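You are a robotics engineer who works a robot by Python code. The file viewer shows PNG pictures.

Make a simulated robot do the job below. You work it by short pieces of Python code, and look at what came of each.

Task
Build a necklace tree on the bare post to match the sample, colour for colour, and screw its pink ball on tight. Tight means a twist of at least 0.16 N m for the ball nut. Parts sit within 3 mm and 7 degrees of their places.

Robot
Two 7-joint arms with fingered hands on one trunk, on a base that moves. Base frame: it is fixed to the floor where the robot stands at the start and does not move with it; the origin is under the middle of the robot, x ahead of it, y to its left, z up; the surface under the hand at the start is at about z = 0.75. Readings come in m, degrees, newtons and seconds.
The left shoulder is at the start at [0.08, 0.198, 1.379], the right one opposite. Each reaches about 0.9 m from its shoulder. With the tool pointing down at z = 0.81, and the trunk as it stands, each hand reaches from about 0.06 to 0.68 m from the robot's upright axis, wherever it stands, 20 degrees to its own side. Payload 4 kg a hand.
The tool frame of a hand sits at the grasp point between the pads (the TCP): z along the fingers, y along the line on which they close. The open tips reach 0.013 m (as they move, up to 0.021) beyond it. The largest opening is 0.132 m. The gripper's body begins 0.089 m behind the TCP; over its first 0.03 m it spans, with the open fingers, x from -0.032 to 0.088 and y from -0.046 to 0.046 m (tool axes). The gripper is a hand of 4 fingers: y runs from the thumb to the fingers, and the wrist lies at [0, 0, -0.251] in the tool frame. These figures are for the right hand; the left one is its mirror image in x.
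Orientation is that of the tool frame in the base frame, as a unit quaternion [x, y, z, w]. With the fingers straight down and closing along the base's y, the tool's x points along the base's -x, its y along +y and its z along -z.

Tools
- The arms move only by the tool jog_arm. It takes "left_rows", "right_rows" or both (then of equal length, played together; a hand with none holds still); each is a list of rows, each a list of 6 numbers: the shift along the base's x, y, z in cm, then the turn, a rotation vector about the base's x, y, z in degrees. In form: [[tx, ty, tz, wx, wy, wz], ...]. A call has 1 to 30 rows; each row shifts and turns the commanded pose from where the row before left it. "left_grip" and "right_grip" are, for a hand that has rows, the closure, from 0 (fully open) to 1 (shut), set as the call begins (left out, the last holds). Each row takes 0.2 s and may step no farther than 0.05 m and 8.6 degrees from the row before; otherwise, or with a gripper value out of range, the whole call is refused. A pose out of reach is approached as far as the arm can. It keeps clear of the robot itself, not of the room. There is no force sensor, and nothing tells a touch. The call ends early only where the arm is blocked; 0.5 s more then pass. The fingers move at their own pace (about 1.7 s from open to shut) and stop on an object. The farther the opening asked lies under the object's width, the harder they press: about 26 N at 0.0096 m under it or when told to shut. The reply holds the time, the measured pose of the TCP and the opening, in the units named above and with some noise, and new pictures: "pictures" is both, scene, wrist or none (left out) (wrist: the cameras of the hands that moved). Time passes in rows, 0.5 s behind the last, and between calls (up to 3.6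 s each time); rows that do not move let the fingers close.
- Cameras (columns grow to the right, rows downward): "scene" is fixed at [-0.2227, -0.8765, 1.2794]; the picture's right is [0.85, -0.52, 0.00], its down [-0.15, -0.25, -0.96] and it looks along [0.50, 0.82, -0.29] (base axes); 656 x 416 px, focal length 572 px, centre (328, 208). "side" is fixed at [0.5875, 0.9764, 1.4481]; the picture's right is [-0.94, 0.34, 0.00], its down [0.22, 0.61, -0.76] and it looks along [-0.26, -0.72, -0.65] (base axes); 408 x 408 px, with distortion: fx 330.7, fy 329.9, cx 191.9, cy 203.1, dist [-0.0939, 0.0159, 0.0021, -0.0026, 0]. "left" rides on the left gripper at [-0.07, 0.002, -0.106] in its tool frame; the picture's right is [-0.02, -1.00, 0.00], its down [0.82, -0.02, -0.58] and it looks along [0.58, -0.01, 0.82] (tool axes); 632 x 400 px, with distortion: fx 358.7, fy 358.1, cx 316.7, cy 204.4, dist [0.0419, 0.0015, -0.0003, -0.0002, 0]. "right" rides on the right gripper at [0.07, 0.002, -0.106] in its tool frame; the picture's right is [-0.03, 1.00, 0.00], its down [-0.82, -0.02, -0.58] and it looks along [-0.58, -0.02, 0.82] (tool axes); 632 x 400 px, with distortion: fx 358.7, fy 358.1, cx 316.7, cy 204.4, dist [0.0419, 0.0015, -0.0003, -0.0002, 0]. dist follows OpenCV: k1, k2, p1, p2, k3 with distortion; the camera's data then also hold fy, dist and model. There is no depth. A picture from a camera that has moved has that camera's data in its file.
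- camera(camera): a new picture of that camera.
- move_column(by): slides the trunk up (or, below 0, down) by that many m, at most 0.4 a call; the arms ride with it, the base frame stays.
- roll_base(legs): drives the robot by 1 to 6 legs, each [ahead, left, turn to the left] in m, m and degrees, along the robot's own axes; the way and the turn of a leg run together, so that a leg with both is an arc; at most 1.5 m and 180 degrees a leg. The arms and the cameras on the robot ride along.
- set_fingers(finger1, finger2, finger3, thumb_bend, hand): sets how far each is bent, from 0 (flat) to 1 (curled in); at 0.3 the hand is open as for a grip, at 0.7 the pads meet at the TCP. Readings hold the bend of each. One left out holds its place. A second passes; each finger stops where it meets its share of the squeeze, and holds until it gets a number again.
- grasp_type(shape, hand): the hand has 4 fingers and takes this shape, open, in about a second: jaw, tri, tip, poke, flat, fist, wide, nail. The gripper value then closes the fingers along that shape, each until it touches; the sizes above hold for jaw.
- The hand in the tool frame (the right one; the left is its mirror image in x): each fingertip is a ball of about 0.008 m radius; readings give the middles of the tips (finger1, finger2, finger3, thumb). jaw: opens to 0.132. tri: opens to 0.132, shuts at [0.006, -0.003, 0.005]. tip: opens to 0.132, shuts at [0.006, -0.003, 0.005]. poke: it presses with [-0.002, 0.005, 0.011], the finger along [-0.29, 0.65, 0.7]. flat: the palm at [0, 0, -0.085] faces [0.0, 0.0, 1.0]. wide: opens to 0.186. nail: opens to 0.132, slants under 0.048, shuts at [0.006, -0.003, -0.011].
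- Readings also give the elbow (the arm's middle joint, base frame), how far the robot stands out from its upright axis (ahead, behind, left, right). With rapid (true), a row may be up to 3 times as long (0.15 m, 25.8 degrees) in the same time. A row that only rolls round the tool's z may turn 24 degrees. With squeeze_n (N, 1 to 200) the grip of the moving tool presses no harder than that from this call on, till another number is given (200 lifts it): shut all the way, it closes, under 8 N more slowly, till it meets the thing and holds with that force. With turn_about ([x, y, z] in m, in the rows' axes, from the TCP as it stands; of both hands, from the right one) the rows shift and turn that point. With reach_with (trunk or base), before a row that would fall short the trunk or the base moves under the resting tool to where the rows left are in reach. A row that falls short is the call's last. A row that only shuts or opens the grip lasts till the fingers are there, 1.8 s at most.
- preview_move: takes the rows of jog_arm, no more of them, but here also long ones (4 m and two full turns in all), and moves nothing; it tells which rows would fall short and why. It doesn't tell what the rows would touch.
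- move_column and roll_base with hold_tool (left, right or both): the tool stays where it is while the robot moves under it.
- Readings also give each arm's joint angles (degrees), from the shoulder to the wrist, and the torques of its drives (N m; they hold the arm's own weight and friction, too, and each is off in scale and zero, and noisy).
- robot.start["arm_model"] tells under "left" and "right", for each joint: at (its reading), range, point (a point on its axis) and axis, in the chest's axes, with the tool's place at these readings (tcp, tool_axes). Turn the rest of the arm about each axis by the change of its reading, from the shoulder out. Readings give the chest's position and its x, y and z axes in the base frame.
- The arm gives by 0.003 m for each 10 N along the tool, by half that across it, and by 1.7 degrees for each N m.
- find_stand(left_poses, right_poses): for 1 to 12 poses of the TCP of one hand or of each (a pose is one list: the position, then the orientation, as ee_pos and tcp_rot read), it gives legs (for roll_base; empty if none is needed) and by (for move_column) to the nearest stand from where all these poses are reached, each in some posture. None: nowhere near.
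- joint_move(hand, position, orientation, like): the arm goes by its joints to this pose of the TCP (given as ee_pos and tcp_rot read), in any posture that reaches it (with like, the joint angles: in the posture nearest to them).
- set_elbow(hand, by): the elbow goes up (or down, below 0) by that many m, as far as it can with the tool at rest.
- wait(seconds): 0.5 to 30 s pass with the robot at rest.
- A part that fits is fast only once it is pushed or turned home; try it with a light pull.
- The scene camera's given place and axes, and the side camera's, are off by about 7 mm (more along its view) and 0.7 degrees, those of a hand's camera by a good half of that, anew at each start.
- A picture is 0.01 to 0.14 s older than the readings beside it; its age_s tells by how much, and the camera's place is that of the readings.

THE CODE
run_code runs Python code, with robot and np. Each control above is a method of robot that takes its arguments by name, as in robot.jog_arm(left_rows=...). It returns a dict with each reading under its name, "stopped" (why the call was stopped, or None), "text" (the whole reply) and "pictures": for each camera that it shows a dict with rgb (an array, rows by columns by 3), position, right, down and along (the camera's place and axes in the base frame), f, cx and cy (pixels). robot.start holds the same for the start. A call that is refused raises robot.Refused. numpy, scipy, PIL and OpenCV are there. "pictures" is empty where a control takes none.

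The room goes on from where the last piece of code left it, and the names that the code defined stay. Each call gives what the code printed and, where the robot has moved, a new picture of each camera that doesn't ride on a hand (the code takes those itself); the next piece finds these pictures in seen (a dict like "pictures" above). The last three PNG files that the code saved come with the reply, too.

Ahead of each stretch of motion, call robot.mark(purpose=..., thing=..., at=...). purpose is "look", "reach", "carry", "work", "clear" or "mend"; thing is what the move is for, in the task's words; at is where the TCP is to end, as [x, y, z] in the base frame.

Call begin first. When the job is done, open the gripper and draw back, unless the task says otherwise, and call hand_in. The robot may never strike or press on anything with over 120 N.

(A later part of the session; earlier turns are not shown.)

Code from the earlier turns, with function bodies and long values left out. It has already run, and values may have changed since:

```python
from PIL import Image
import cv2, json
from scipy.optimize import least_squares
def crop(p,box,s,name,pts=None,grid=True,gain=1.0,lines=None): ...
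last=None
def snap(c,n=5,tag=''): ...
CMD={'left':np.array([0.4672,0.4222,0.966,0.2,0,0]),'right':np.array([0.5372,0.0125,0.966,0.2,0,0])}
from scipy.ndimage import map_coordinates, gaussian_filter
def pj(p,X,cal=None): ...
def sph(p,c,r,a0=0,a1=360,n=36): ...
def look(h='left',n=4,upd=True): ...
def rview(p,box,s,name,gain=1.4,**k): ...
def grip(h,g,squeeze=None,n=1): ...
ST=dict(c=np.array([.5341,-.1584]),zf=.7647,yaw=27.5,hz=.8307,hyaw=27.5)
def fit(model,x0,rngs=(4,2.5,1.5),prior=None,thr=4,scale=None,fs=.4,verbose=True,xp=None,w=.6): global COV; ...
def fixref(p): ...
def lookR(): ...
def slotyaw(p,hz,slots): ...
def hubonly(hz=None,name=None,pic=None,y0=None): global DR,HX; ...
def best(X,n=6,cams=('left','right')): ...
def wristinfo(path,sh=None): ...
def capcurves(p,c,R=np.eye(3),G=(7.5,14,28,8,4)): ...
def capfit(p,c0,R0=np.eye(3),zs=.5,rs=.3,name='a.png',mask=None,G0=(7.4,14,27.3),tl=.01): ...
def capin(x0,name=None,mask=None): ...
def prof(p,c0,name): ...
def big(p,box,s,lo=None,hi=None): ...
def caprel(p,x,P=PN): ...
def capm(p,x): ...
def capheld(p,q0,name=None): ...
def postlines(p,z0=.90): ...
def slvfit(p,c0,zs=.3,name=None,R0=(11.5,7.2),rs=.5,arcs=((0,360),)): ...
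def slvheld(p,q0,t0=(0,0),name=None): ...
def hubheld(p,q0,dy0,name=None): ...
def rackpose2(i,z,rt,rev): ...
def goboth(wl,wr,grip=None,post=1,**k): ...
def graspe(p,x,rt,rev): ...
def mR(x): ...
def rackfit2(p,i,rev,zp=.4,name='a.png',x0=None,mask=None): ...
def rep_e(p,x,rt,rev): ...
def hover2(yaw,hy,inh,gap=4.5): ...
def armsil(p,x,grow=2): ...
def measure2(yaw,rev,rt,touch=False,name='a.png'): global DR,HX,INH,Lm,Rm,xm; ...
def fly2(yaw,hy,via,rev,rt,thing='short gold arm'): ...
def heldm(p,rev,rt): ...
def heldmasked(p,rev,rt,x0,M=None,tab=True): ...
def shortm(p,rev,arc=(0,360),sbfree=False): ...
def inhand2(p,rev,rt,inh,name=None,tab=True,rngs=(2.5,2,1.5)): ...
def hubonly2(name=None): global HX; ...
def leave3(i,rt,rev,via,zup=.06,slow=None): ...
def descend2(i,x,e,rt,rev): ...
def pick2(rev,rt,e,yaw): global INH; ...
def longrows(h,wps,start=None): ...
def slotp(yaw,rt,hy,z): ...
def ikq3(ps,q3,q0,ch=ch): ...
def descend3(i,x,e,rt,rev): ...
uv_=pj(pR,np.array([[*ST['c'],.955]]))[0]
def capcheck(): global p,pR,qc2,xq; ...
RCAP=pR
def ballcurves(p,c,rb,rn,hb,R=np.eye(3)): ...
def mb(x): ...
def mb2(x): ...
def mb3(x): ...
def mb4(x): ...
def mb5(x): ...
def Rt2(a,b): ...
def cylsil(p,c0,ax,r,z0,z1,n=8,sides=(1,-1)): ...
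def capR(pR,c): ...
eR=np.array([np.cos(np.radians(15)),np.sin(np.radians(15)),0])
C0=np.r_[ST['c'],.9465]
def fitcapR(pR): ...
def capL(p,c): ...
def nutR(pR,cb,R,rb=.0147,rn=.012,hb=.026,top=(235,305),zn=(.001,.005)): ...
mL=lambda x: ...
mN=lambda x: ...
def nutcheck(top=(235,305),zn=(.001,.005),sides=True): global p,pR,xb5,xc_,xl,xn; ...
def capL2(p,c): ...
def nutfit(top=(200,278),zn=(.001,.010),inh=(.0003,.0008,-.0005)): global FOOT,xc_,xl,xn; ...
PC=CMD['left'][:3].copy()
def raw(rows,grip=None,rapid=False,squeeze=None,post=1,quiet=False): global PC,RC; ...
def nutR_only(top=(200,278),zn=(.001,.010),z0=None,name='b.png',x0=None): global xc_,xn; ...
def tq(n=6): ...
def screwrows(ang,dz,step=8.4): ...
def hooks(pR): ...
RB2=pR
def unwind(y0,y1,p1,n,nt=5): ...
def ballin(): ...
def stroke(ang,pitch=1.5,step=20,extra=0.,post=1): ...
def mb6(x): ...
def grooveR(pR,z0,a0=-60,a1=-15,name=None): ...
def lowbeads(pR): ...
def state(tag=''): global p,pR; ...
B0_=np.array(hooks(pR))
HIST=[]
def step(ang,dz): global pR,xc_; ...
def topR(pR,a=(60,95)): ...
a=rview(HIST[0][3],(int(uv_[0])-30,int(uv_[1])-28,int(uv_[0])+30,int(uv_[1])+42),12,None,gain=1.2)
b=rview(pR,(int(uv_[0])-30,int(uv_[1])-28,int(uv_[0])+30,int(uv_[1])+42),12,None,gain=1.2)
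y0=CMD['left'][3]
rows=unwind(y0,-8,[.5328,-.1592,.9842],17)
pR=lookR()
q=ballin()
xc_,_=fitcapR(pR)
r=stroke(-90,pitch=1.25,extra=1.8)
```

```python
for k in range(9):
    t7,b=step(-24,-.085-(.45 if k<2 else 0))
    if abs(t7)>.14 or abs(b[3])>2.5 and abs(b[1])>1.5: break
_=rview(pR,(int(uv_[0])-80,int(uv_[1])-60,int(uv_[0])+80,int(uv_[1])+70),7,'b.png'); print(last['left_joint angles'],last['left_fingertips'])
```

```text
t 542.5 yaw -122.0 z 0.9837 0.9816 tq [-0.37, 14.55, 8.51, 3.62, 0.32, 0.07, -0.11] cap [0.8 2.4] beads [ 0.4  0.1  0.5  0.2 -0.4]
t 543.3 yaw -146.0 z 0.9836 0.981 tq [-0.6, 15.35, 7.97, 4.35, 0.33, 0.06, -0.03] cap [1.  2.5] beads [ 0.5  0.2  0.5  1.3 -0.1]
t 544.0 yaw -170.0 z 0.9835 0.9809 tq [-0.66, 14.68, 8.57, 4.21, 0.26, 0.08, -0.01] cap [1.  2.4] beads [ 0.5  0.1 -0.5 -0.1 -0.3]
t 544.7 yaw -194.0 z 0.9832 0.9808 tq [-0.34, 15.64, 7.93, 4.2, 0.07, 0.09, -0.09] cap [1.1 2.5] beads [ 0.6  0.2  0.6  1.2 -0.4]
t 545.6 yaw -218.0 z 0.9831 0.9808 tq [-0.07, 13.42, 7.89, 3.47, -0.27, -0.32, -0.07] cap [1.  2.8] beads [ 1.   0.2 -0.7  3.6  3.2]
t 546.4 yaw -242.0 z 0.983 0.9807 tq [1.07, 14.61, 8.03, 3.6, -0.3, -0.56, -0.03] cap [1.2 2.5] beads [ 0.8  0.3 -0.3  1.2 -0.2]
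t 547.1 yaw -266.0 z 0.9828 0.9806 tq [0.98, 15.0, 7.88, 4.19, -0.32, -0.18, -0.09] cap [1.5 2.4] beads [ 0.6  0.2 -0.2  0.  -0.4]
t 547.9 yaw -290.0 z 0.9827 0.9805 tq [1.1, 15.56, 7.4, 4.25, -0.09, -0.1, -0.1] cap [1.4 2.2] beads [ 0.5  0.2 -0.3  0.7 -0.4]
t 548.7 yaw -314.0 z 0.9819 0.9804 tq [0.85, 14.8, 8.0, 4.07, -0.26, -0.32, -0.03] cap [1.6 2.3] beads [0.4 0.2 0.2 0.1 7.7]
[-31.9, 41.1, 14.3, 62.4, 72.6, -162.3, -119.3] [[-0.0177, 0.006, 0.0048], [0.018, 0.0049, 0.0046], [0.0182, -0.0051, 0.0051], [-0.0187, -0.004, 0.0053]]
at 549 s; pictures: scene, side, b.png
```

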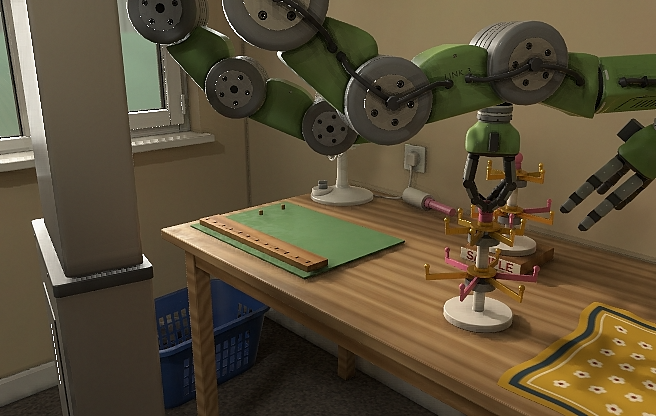

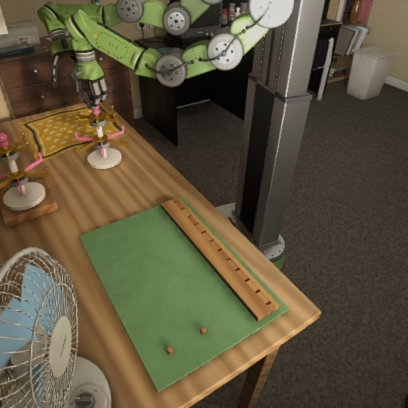

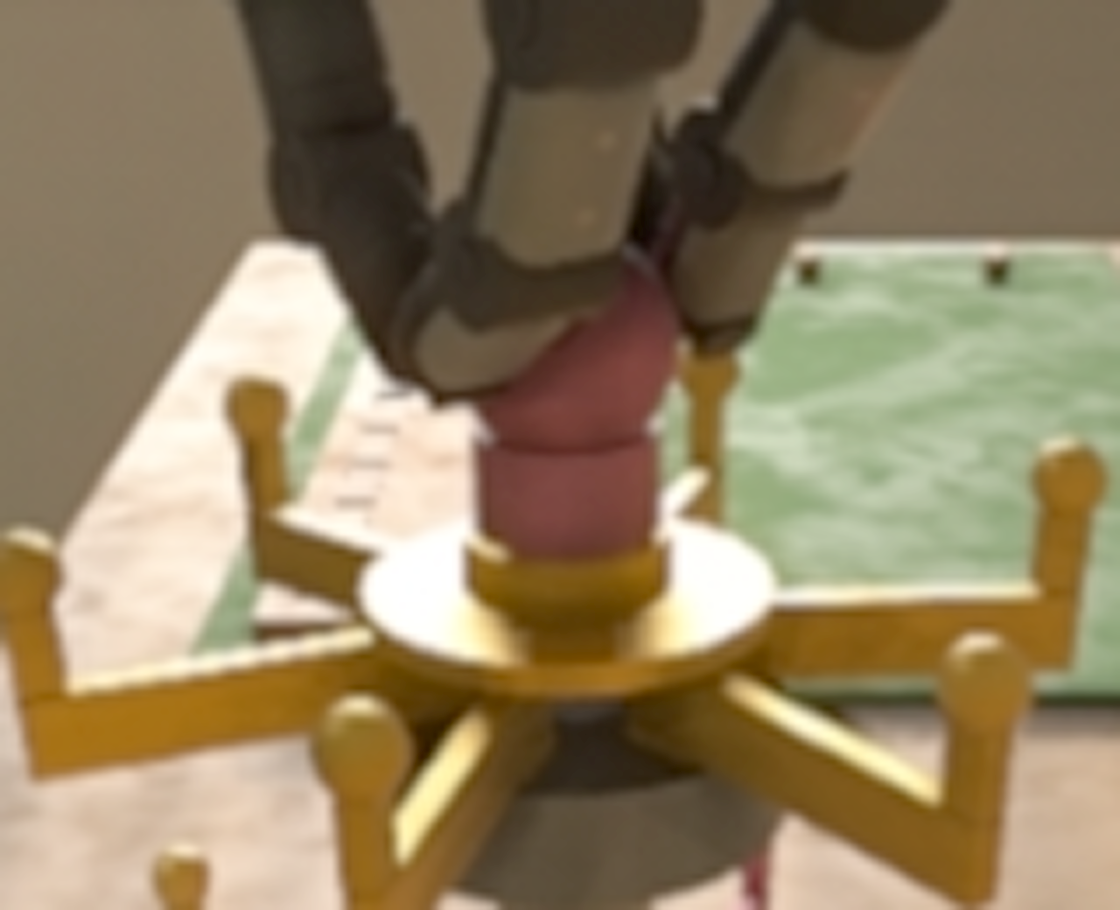

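```python
print([(int(h[0]),grooveR(h[3],14.,-25,25)) for h in HIST])
a=rview(HIST[8][3],(int(uv_[0])-30,int(uv_[1])-28,int(uv_[0])+30,int(uv_[1])+42),12,None,gain=1.2); b=rview(pR,(int(uv_[0])-30,int(uv_[1])-28,int(uv_[0])+30,int(uv_[1])+42),12,None,gain=1.2)
Image.fromarray(np.hstack([a,b])).save('a.png')
ps=snap('scene',8); S=[]
for X in ([*ST['c'],.955],[.815,.025,.975]):
    a=pj(ps,np.array([X]))[0]; S.append(crop(ps,(int(a[0])-25,int(a[1])-30,int(a[0])+25,int(a[1])+30),14,None,gain=1.2,grid=False))
Image.fromarray(np.hstack(S)).save('b.png')
```

```text
[(-178, np.float64(16.15)), (-204, np.float64(16.0)), (-230, np.float64(16.05)), (-256, np.float64(15.8)), (-282, np.float64(15.8)), (-308, np.float64(15.7)), (-334, np.float64(15.65)), (-356, np.float64(15.55)), (-122, np.float64(15.1)), (-146, np.float64(14.95)), (-170, np.float64(15.05)), (-194, np.float64(14.9)), (-218, np.float64(14.75)), (-242, np.float64(14.65)), (-266, np.float64(14.3)), (-290, np.float64(14.4)), (-314, np.float64(14.3))]
at 549 s; pictures: a.png, b.png
```

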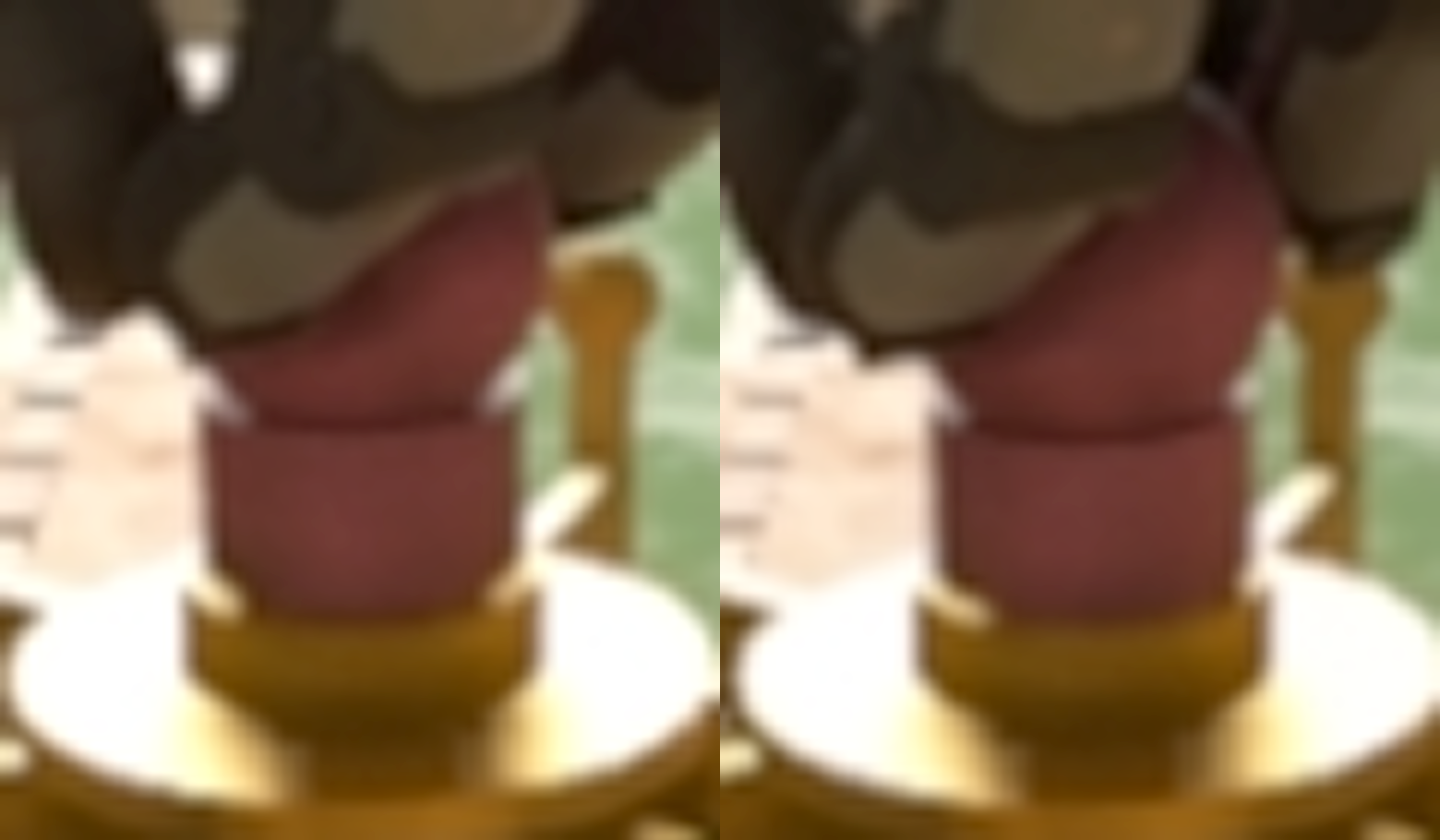

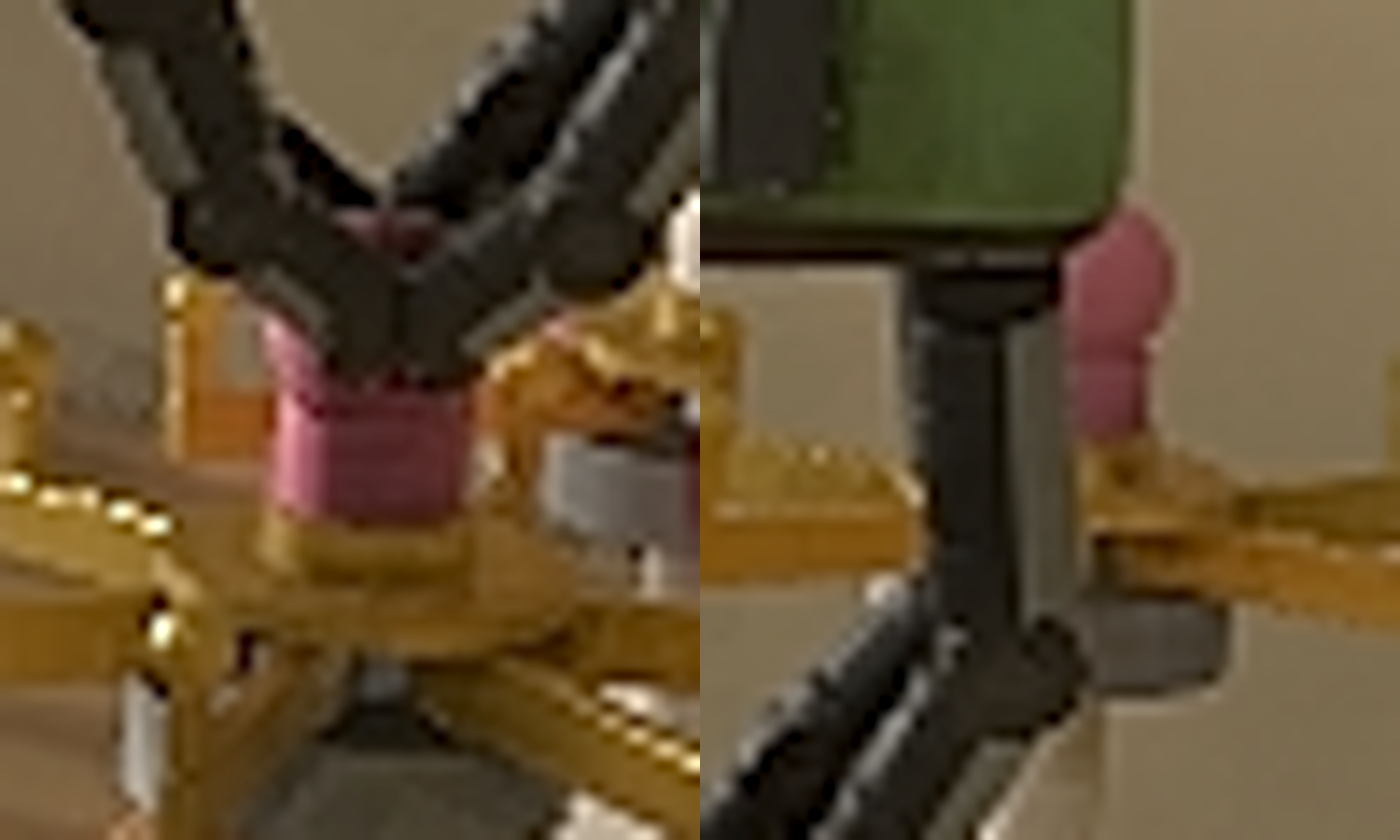

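```python
t7,b=step(-22,-.08); print(grooveR(pR,14.,-25,25),last['left_joint angles'])
```

```text
t 549.6 yaw -336.0 z 0.9818 0.9803 tq [1.15, 17.27, 8.66, 4.21, -0.6, -0.21, -0.07] cap [1.6 2.1] beads [ 1.   0.1 -0.7  0.   7.6]
14.7 [-31.9, 42.8, 10.5, 65.0, 74.3, -164.1, -139.9]
at 550 s; pictures: scene, side
```

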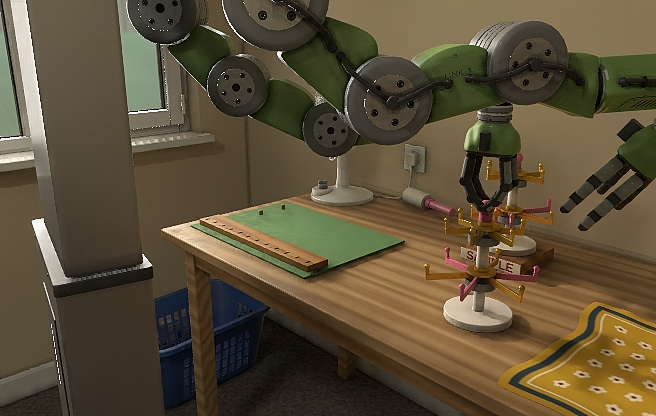

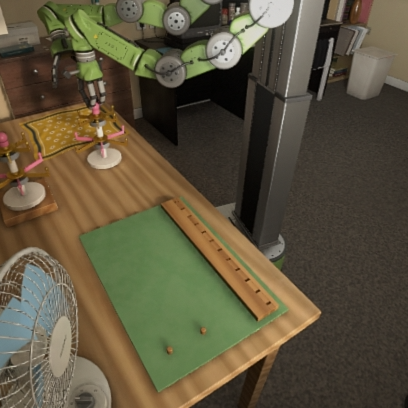

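```python
r=grip('left',.80)
y0=CMD['left'][3]; rows=unwind(y0,-30,[.5328,-.1592,.9836],15)
r=raw(rows,rapid=True); CMD['left']=np.r_[PC,-30,0,0]
p=look(n=5); pR=lookR(); q=ballin(); xc_,_=fitcapR(pR); print(xc_,np.round(hooks(pR),1))
assert abs(q[0]-.3)<1.5 and abs(q[1]-.8)<1.3 and 7.8<q[2]<11.5
r=grip('left',1.0,squeeze=14); print(r['left_joint torques'])
H0_=len(HIST)
for k in range(8):
    t7,b=step(-24,-.085-(.8 if k<3 else 0))
    if abs(t7)>.14 or abs(b[3])>2.5 and abs(b[1])>1.5: break
print([(int(h[0]),grooveR(h[3],14.,-25,25)) for h in HIST[H0_:]])
_=rview(pR,(int(uv_[0])-80,int(uv_[1])-60,int(uv_[0])+80,int(uv_[1])+70),7,'b.png'); print(last['left_joint angles'],last['left_fingertips'])
```

```text
grip 0.0269 jaw [[-0.0185, 0.0217, 0.0048], [0.0175, 0.0227, 0.0057], [0.018, -0.021, 0.0042], [-0.0189, -0.0212, 0.0056]] None
tilt was [ 0.  0. -0.] max step 21.7
t 554.2 pos [0.5339, -0.1577, 0.985] cmd [ 0.5328 -0.1592  0.9836] q [-31.9, 28.9, 60.9, 13.2, 46.4, -129.2, 138.8] 
 tq [0.27, 17.93, 10.64, 6.14, 0.0, -0.01, -0.06] w 0.0268 None
ball in tool [-0.1  0.5 10.6] px [323.9 168.7]
[0.9076 2.4454] [ 19.9 147.8 212.1 268.7 322.9]
grip 0.0001 jaw [[-0.0176, 0.0059, 0.0054], [0.0175, 0.0056, 0.0058], [0.0182, -0.0051, 0.0056], [-0.0188, -0.0067, 0.0052]] None
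[-0.25, 16.64, 10.12, 5.38, 0.15, 0.17, -0.02]
t 556.6 yaw -54.0 z 0.9843 0.9827 tq [-0.36, 16.03, 9.9, 4.58, 0.2, -0.03, -0.02] cap [0.6 2.7] beads [ 2.7 -0.1 -0.4  1.6  7.7]
t 557.5 yaw -78.0 z 0.9839 0.9818 tq [-0.18, 15.04, 9.38, 5.18, 0.32, 0.18, -0.09] cap [1.1 2.2] beads [ 0.8 -0.2 -0.5  0.4  7.1]
t 558.3 yaw -102.0 z 0.9837 0.9809 tq [-0.39, 15.08, 9.48, 4.4, 0.27, 0.01, 0.01] cap [1.3 2.4] beads [ 3.3 -0.3 -1.7 -2.3  6.9]
t 559.0 yaw -126.0 z 0.9835 0.9809 tq [-0.57, 15.12, 8.59, 4.01, 0.16, -0.17, -0.08] cap [1.  2.5] beads [ 2.4 -0.4 -2.2 -2.2  6.4]
t 559.8 yaw -150.0 z 0.9834 0.9808 tq [-0.54, 15.04, 8.24, 4.22, 0.31, -0.15, -0.03] cap [1.2 2.5] beads [ 2.7 -0.7 -2.5 -2.2  6. ]
t 560.5 yaw -174.0 z 0.9834 0.9807 tq [-0.26, 15.39, 8.38, 4.48, 0.15, 0.05, -0.06] cap [1.1 2.4] beads [ 2.3 -0.8 -2.2 -2.1  5.9]
t 561.3 yaw -198.0 z 0.9838 0.9806 tq [-0.16, 15.67, 8.63, 4.37, -0.01, -0.24, -0.03] cap [1.1 2.2] beads [ 2.7 -0.9 -2.2 -2.   3.8]
t 562.0 yaw -222.0 z 0.9831 0.9805 tq [-0.02, 16.52, 8.72, 4.7, -0.03, -0.08, -0.09] cap [1.2 2.3] beads [ 2.5 -0.9 -2.2 -2.   3.8]
[(-54, np.float64(14.3)), (-78, np.float64(14.3)), (-102, np.float64(14.2)), (-126, np.float64(14.1)), (-150, np.float64(14.1)), (-174, np.float64(14.25)), (-198, np.float64(14.2)), (-222, np.float64(14.05))]
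[-32.0, 33.7, 33.0, 47.9, 63.7, -152.0, -36.3] [[-0.0182, 0.0054, 0.0056], [0.0183, 0.005, 0.005], [0.0182, -0.0046, 0.0056], [-0.02, -0.0047, 0.0038]]
at 562 s; pictures: scene, side, a.png, b.png
```

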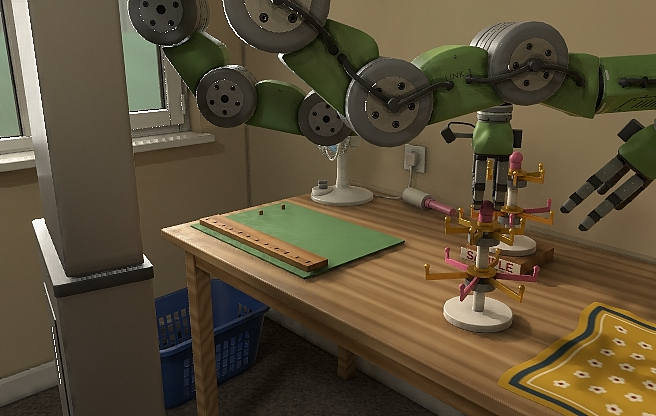

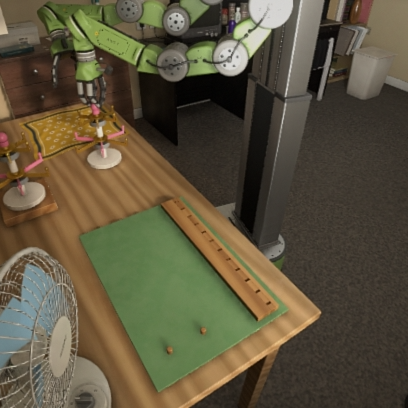

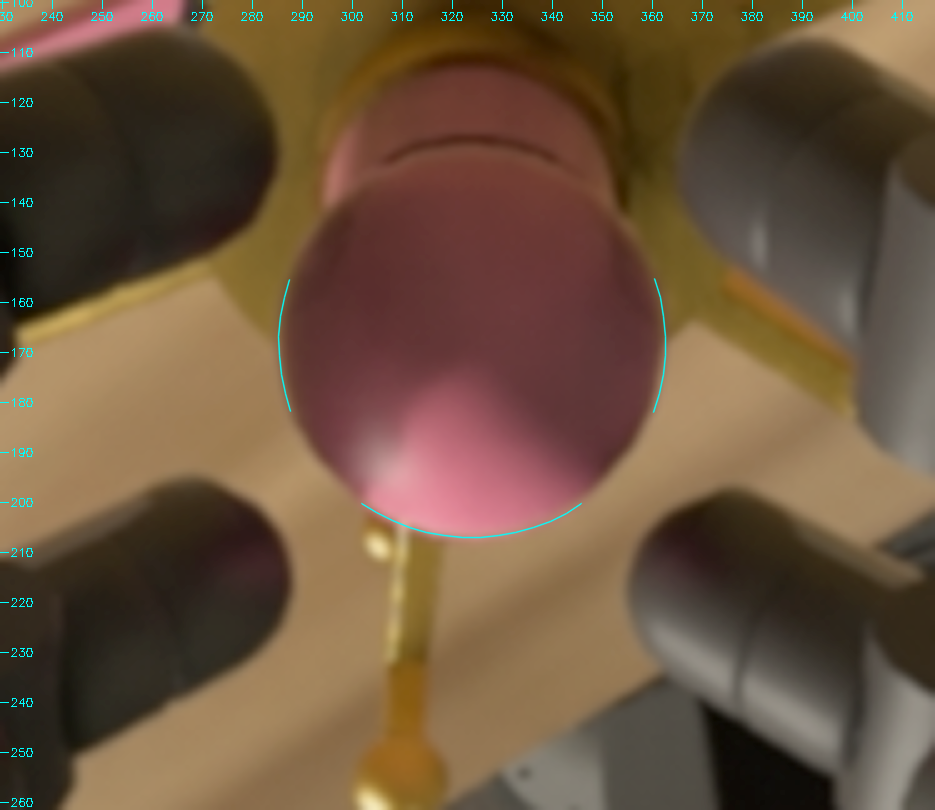

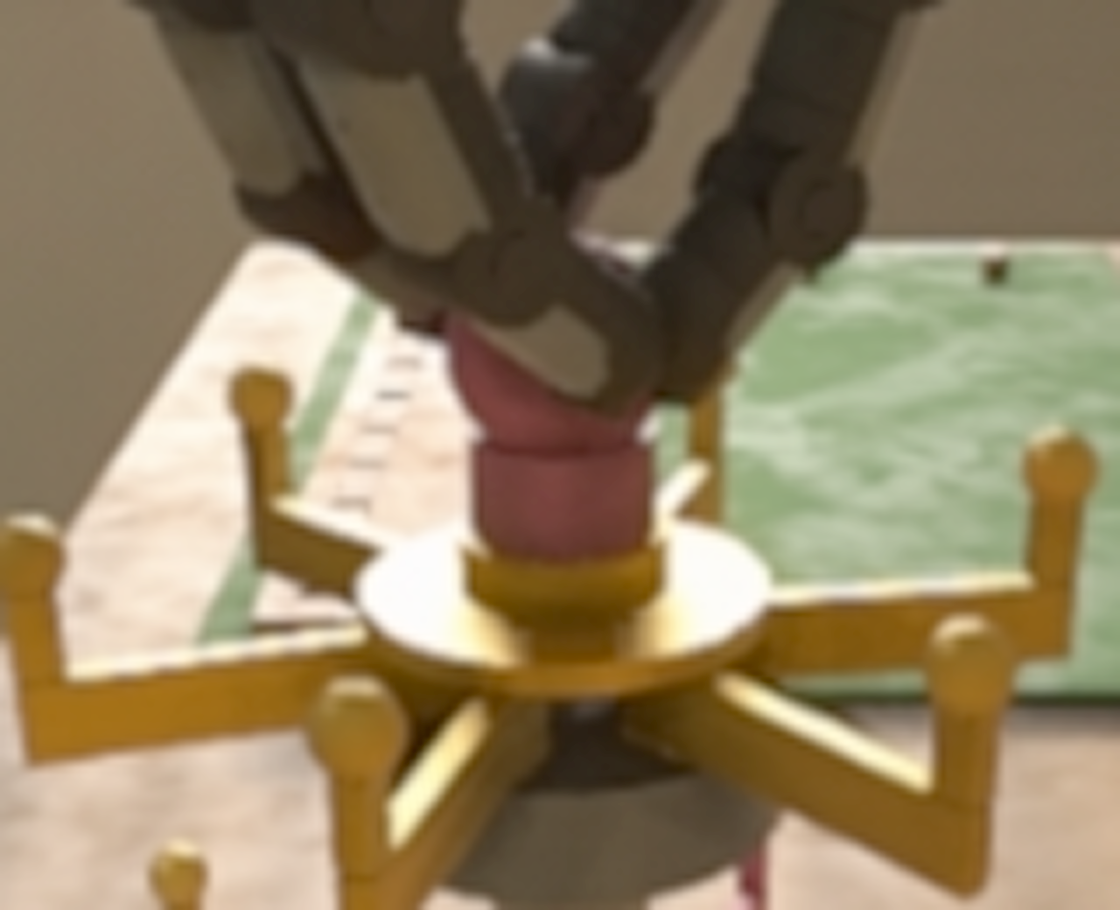

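```python
H0_=len(HIST)
for k in range(5):
    t7,b=step(-22,-.075)
    if abs(t7)>.15 or abs(b[3])>5.5: break
print([(int(h[0]),grooveR(h[3],14.,-25,25)) for h in HIST[H0_:]])
_=rview(pR,(int(uv_[0])-110,int(uv_[1])-190,int(uv_[0])+110,int(uv_[1])+50),5,'b.png'); print(last['left_joint angles'],last['left_fingertips'])
_=rview(RCAP,(int(uv_[0])-110,int(uv_[1])-190,int(uv_[0])+110,int(uv_[1])+50),5,'a.png')
```

```text
t 562.8 yaw -244.0 z 0.9819 0.9804 tq [-0.44, 16.49, 8.82, 4.42, 0.13, -0.05, -0.07] cap [1.2 2.2] beads [ 2.7 -0.9 -2.3 -2.   3.9]
t 563.5 yaw -266.0 z 0.9832 0.9804 tq [0.72, 15.86, 9.18, 4.34, -0.15, -0.34, -0.08] cap [1.2 2.6] beads [ 3.  -0.8 -2.4 -2.   3.6]
t 564.4 yaw -288.0 z 0.983 0.9803 tq [0.77, 14.78, 8.45, 4.31, -0.32, -0.37, -0.09] cap [1.2 2.2] beads [ 2.6 -0.9 -2.4 -1.9  3.8]
t 565.1 yaw -310.0 z 0.9834 0.9802 tq [0.71, 16.03, 9.17, 4.77, -0.11, -0.24, -0.1] cap [1.2 2.5] beads [ 2.7 -0.9 -2.4 -2.   5.9]
t 565.9 yaw -332.0 z 0.9831 0.9801 tq [1.05, 16.0, 7.77, 3.9, -0.14, -0.26, -0.01] cap [1.5 2.1] beads [ 3.  -1.  -2.3 -2.   5.8]
[(-244, np.float64(14.0)), (-266, np.float64(13.95)), (-288, np.float64(14.1)), (-310, np.float64(14.15)), (-332, np.float64(14.1))]
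[-31.9, 39.3, 17.7, 60.0, 69.8, -159.0, -140.4] [[-0.0182, 0.0054, 0.0056], [0.0182, 0.004, 0.0047], [0.0177, -0.0057, 0.0049], [-0.02, -0.0047, 0.0038]]
at 566 s; pictures: scene, side, b.png, a.png
```

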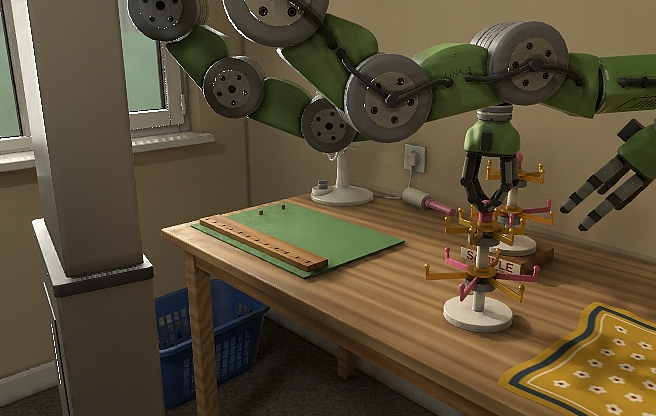

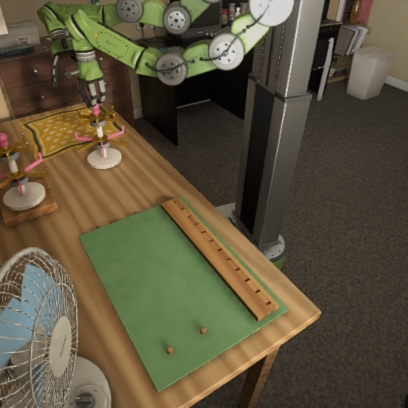

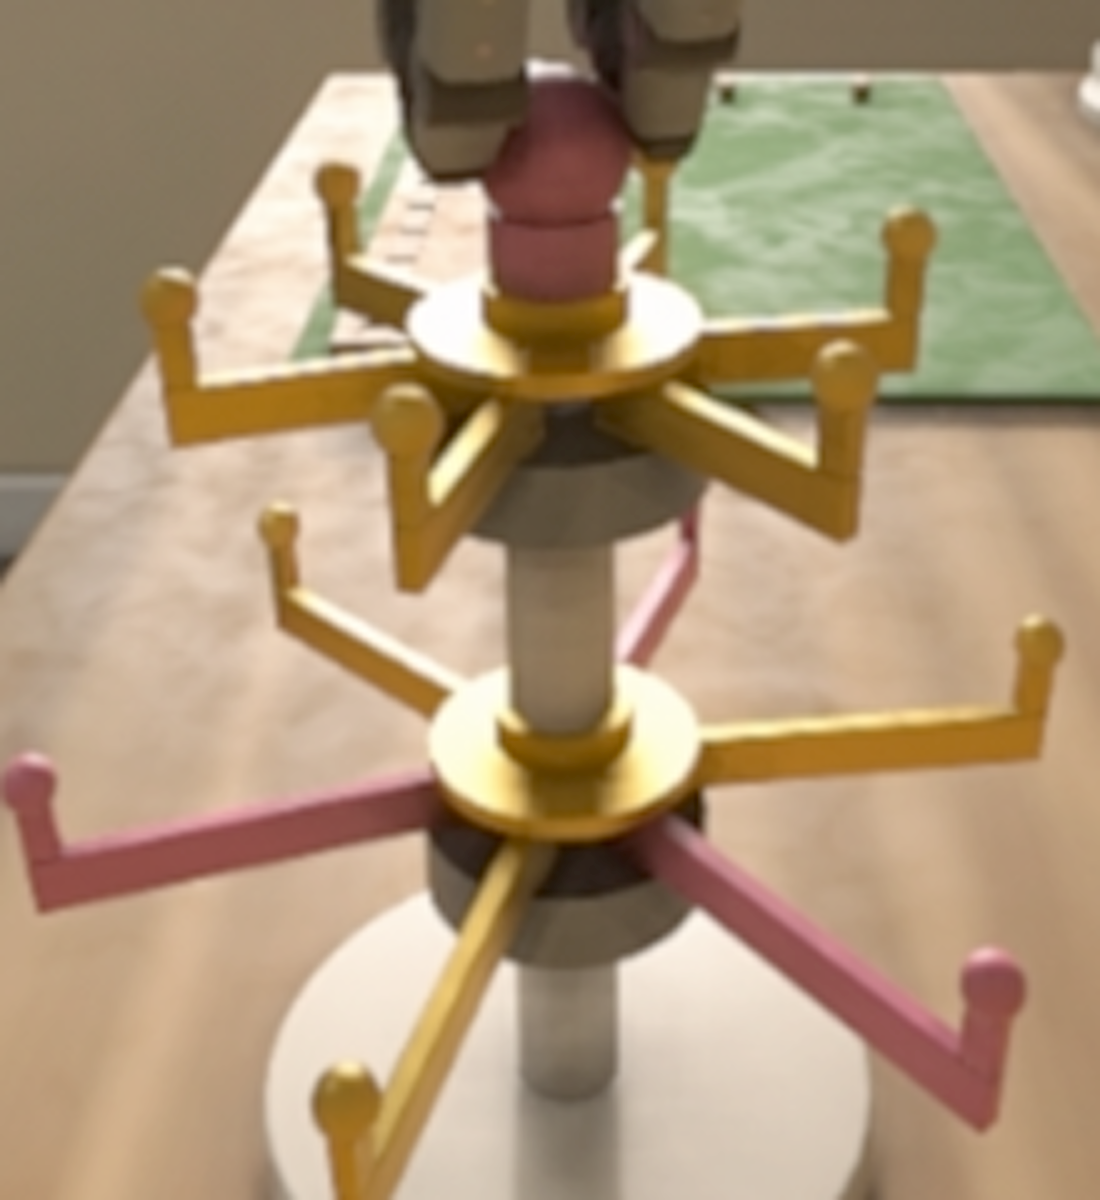

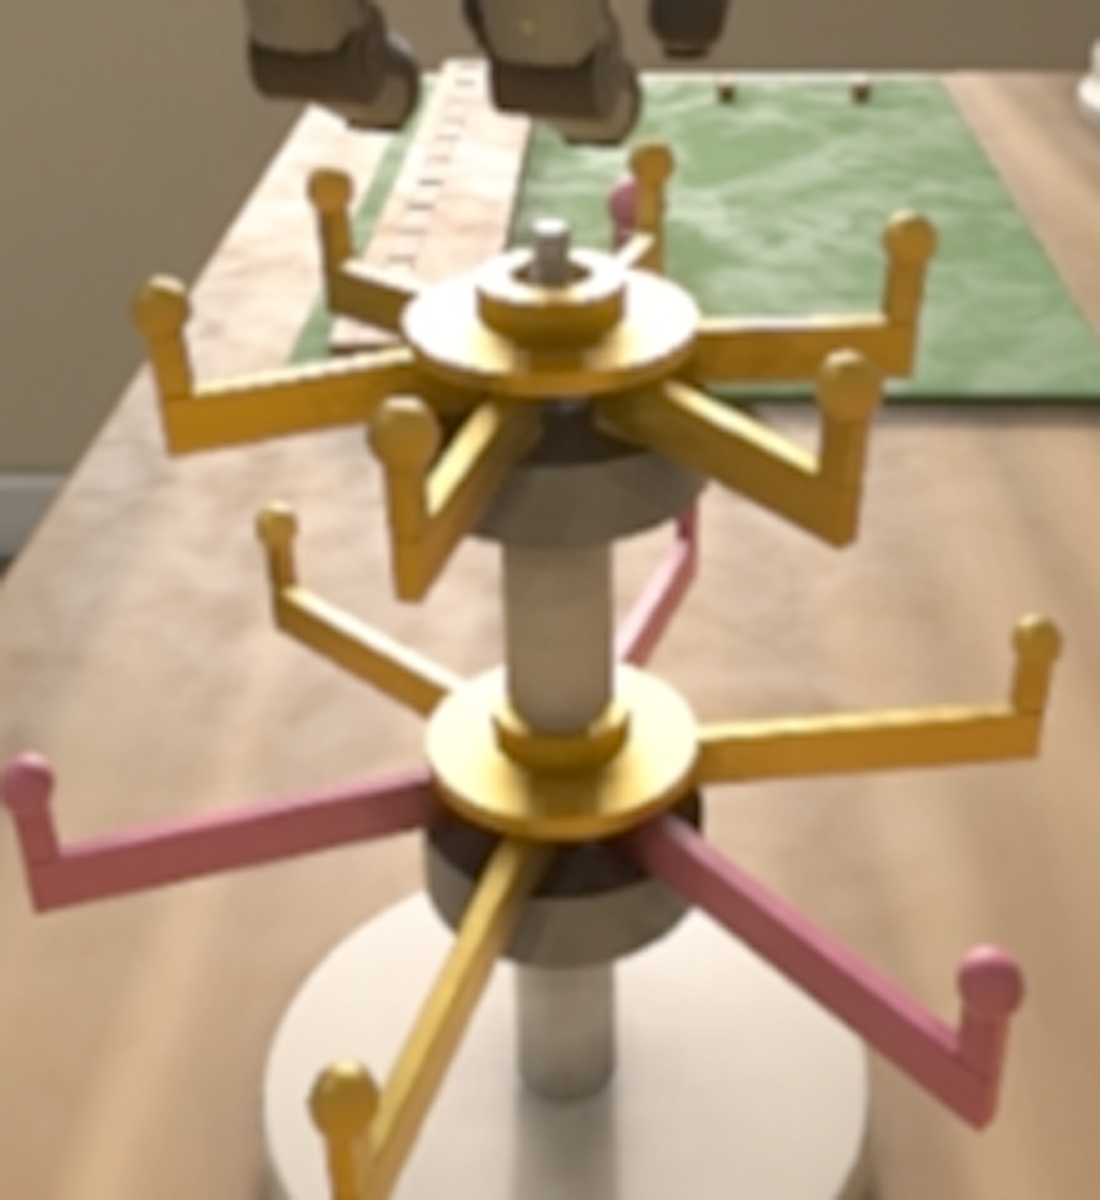

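```python
def slow(ang,n,dz=0.):
    r=raw([[0,0,dz/n,0,0,ang/n]]*n,post=0,quiet=True); CMD['left']=np.r_[PC,CMD['left'][3]+ang,0,0]
    print('t',r['time_s'],'yaw',CMD['left'][3],'z',r['left_ee_pos'][2],'q7',r['left_joint angles'][6],'tq',r['left_joint torques'],r['left_fingertips']); return r['left_joint torques'][6]
LA=look(n=10)
slow(-3,4); slow(-3,4)
LB_=look(n=10); pR=lookR(); xc_,_=fitcapR(pR); print(xc_,np.round(np.array(hooks(pR))-B0_,1))
```

```text
t 567.0 yaw -335.0 z 0.983 q7 -144.9 tq [0.39, 15.49, 8.33, 4.22, -0.19, -0.05, -0.07] [[-0.0182, 0.0054, 0.0056], [0.0182, 0.004, 0.0047], [0.0177, -0.0057, 0.0049], [-0.02, -0.0047, 0.0038]]
t 568.0 yaw -338.0 z 0.9828 q7 -147.8 tq [0.42, 16.02, 7.95, 4.09, 0.0, -0.12, -0.06] [[-0.0182, 0.0054, 0.0056], [0.0182, 0.004, 0.0047], [0.0177, -0.0057, 0.0049], [-0.02, -0.0047, 0.0038]]
[1.4935 2.1554] [ 3.1 -1.  -2.4 -2.   5.7]
at 568 s; pictures: scene, side
```

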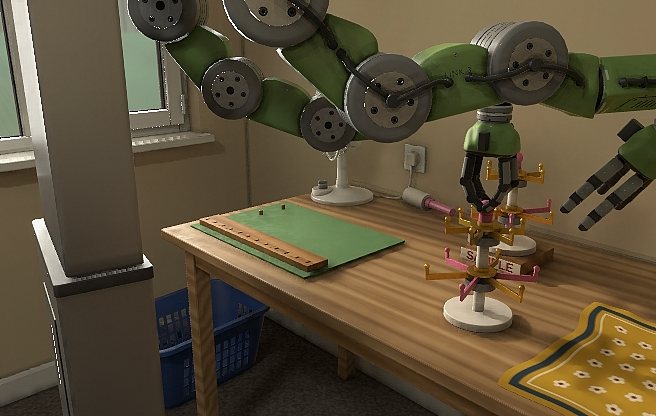

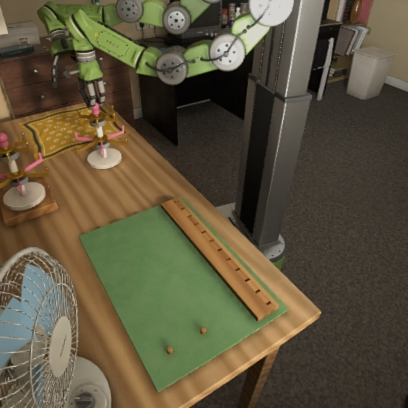

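```python
def patchshift(A,B,box,only_y=False):
    x0,y0,x1,y1=box; a=gaussian_filter(A['rgb'].astype(float).mean(2),.7); b=gaussian_filter(B['rgb'].astype(float).mean(2),.7)
    Y,X=np.mgrid[y0:y1,x0:x1]; pa=a[Y,X].ravel(); pa=(pa-pa.mean())/pa.std()
    def f(s):
        pb=map_coordinates(b,[Y+s[1],X+s[0]],order=3).ravel(); return np.r_[(pb-pb.mean())/pb.std()-pa,s[0]*(3 if only_y else .01)]
    return least_squares(f,[0,0],loss='soft_l1',f_scale=.2,diff_step=1e-3,x_scale=1.).x
U0,V0=int(uv_[0])+110,int(uv_[1])+50
def bx(x0,y0,x1,y1): return (int(U0-x1/5),int(V0-y1/5),int(U0-x0/5),int(V0-y0/5))
BX=dict(groove=bx(515,205,595,240),capL=bx(410,340,480,392),capR=bx(630,345,700,392),hubU=bx(500,520,640,565),capLow=bx(480,790,650,850),hubLow=bx(470,930,660,985),base=bx(255,1000,330,1150),bg=bx(700,60,900,110))
ref=HIST[-1][3]; print('yaw',list(BX))
for h in HIST[12:]:
    print(int(h[0]),[round(-patchshift(ref,h[3],b_,True)[1],2) for b_ in BX.values()])
```

```text
yaw ['groove', 'capL', 'capR', 'hubU', 'capLow', 'hubLow', 'base', 'bg']
-218 [np.float64(-1.34), np.float64(-0.44), np.float64(-0.55), np.float64(-0.38), np.float64(-0.48), np.float64(-0.4), np.float64(-0.38), np.float64(-0.03)]
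-242 [np.float64(-1.06), np.float64(-0.18), np.float64(-0.3), np.float64(-0.05), np.float64(-0.06), np.float64(0.0), np.float64(0.15), np.float64(-0.08)]
-266 [np.float64(-0.79), np.float64(-0.16), np.float64(-0.07), np.float64(0.12), np.float64(0.13), np.float64(0.23), np.float64(0.31), np.float64(-0.0)]
-290 [np.float64(-0.58), np.float64(0.11), np.float64(-0.0), np.float64(0.28), np.float64(0.23), np.float64(0.32), np.float64(0.53), np.float64(-0.01)]
-314 [np.float64(-0.6), np.float64(-0.19), np.float64(-0.05), np.float64(0.11), np.float64(0.08), np.float64(0.23), np.float64(0.27), np.float64(-0.01)]
-336 [np.float64(-0.63), np.float64(0.15), np.float64(0.07), np.float64(0.28), np.float64(0.27), np.float64(0.34), np.float64(0.47), np.float64(0.0)]
-54 [np.float64(-0.91), np.float64(-0.3), np.float64(-0.5), np.float64(-0.38), np.float64(-0.41), np.float64(-0.31), np.float64(-0.34), np.float64(-0.1)]
-78 [np.float64(-0.44), np.float64(0.1), np.float64(0.05), np.float64(0.1), np.float64(0.06), np.float64(0.17), np.float64(0.4), np.float64(-0.06)]
-102 [np.float64(-0.45), np.float64(-0.05), np.float64(-0.09), np.float64(-0.01), np.float64(-0.0), np.float64(0.04), np.float64(0.27), np.float64(-0.05)]
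-126 [np.float64(-0.45), np.float64(-0.23), np.float64(-0.28), np.float64(-0.22), np.float64(-0.25), np.float64(-0.17), np.float64(-0.12), np.float64(-0.04)]
-150 [np.float64(-0.42), np.float64(-0.16), np.float64(-0.29), np.float64(-0.21), np.float64(-0.25), np.float64(-0.18), np.float64(-0.1), np.float64(-0.09)]
-174 [np.float64(-0.29), np.float64(-0.15), np.float64(-0.31), np.float64(-0.21), np.float64(-0.27), np.float64(-0.25), np.float64(-0.13), np.float64(-0.03)]
-198 [np.float64(-0.19), np.float64(0.03), np.float64(-0.16), np.float64(-0.06), np.float64(-0.18), np.float64(-0.08), np.float64(-0.02), np.float64(-0.02)]
-222 [np.float64(-0.06), np.float64(-0.02), np.float64(-0.23), np.float64(-0.18), np.float64(-0.23), np.float64(-0.18), np.float64(-0.13), np.float64(-0.06)]
-244 [np.float64(-0.11), np.float64(0.08), np.float64(-0.02), np.float64(0.05), np.float64(0.03), np.float64(0.04), np.float64(0.2), np.float64(-0.09)]
-266 [np.float64(-0.54), np.float64(-0.42), np.float64(-0.59), np.float64(-0.51), np.float64(-0.5), np.float64(-0.45), np.float64(-0.5), np.float64(-0.03)]
-288 [np.float64(-0.04), np.float64(-0.02), np.float64(-0.11), np.float64(-0.05), np.float64(-0.16), np.float64(-0.09), np.float64(-0.04), np.float64(-0.02)]
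-310 [np.float64(-0.46), np.float64(-0.28), np.float64(-0.29), np.float64(-0.27), np.float64(-0.3), np.float64(-0.29), np.float64(-0.31), np.float64(-0.01)]
-332 [np.float64(-0.0), np.float64(-0.0), np.float64(-0.0), np.float64(-0.0), np.float64(-0.0), np.float64(-0.0), np.float64(-0.0), np.float64(-0.0)]
at 568 s; pictures: none, as the robot has not moved
```

```python
LC=look(n=30); RC30=fixref(snap('right',30))
def hp(p,box,s,k=14,sg=3.):
    x0,y0,x1,y1=box; g=np.log(p['rgb'].astype(float).mean(2)+8); h=gaussian_filter(g,.6)-gaussian_filter(g,sg)
    im=np.clip(128+h[y0:y1,x0:x1]*k*255,0,255).astype(np.uint8); return cv2.resize(im,None,fx=s,fy=s,interpolation=cv2.INTER_CUBIC)
b_=(280,135,370,220)
Image.fromarray(np.hstack([hp(LA,b_,6),hp(LB_,b_,6),hp(LC,b_,6)])).save('a.png')
b2_=(int(uv_[0])-24,int(uv_[1])-14,int(uv_[0])+22,int(uv_[1])+40)
Image.fromarray(np.hstack([hp(q_,b2_,9,8,2.)[::-1,::-1] for q_ in (HIST[-5][3],HIST[-3][3],HIST[-1][3],RC30)])).save('b.png')
_=crop(LC,(250,90,400,250),6,'c.png',gain=1.4)
```

```text
at 568 s; pictures: a.png, b.png, c.png
```

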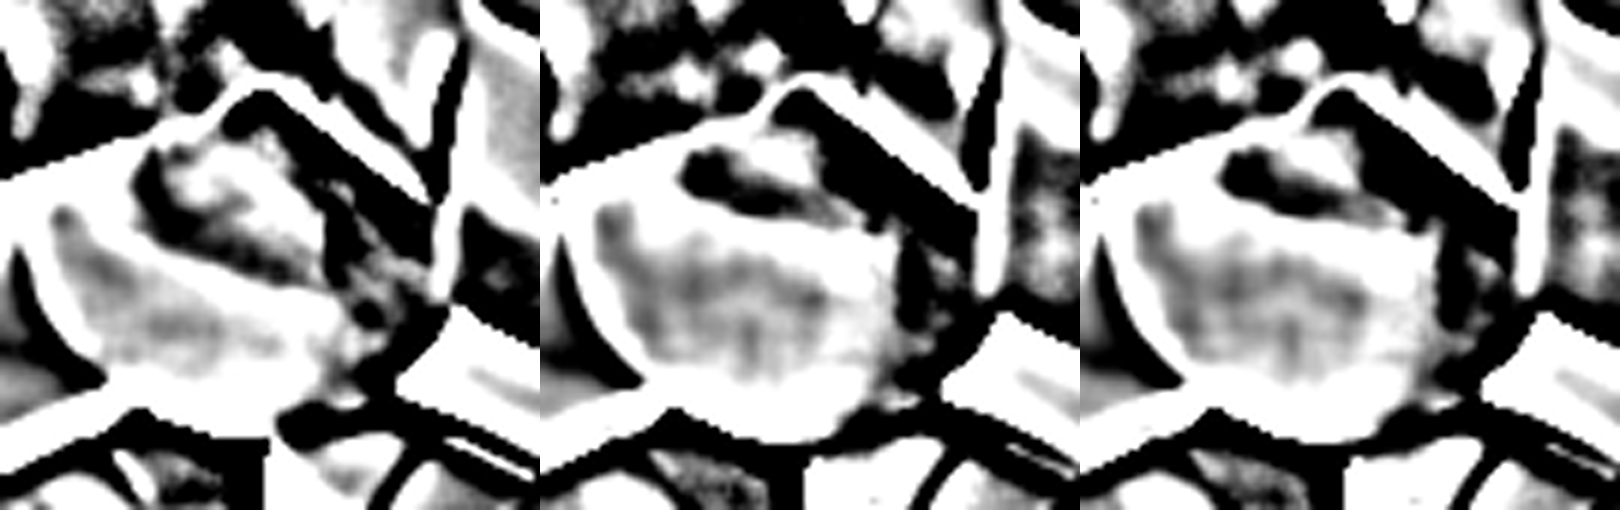

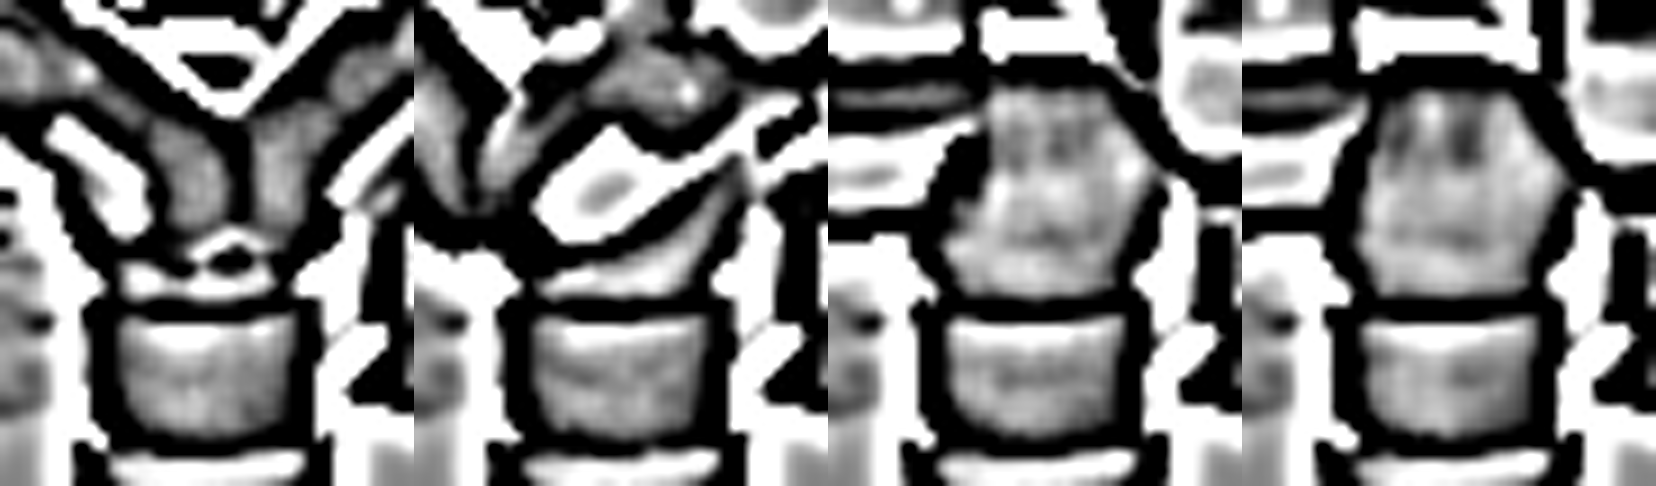

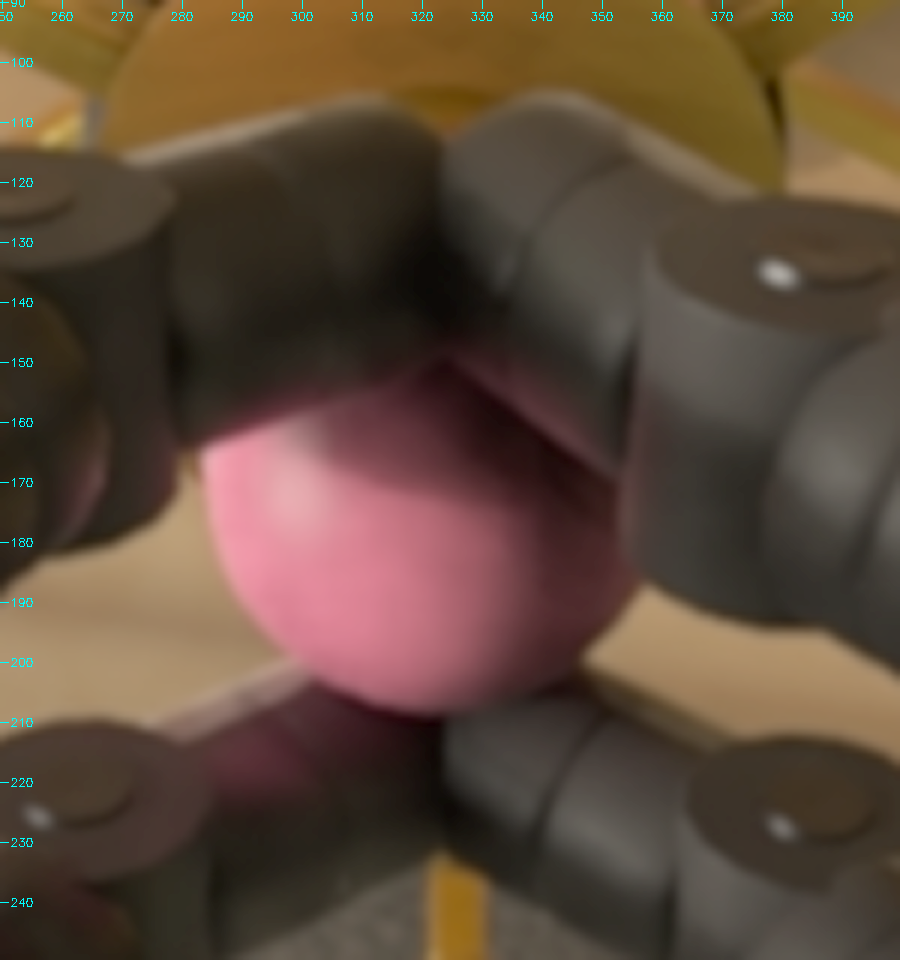

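```python
b2_=(int(uv_[0])-20,int(uv_[1])-15,int(uv_[0])+18,int(uv_[1])+13)
def neck(q_,lab):
    x0,y0,x1,y1=b2_; im=q_['rgb'][y0:y1,x0:x1].astype(float)[::-1,::-1]; im=np.clip((im-25)*2.1,0,255).astype(np.uint8)
    im=np.ascontiguousarray(cv2.resize(im,None,fx=8,fy=8,interpolation=cv2.INTER_CUBIC)); cv2.putText(im,lab,(3,14),0,.5,(0,0,255),1); return im
S=[neck(h[3],str(int(h[0]))) for h in HIST[7:]]+[neck(RC30,'-338')]
while len(S)%6: S.append(S[-1]*0)
Image.fromarray(np.vstack([np.hstack(S[i:i+6]) for i in range(0,len(S),6)])).save('a.png')
```

```text
at 568 s; pictures: a.png
```

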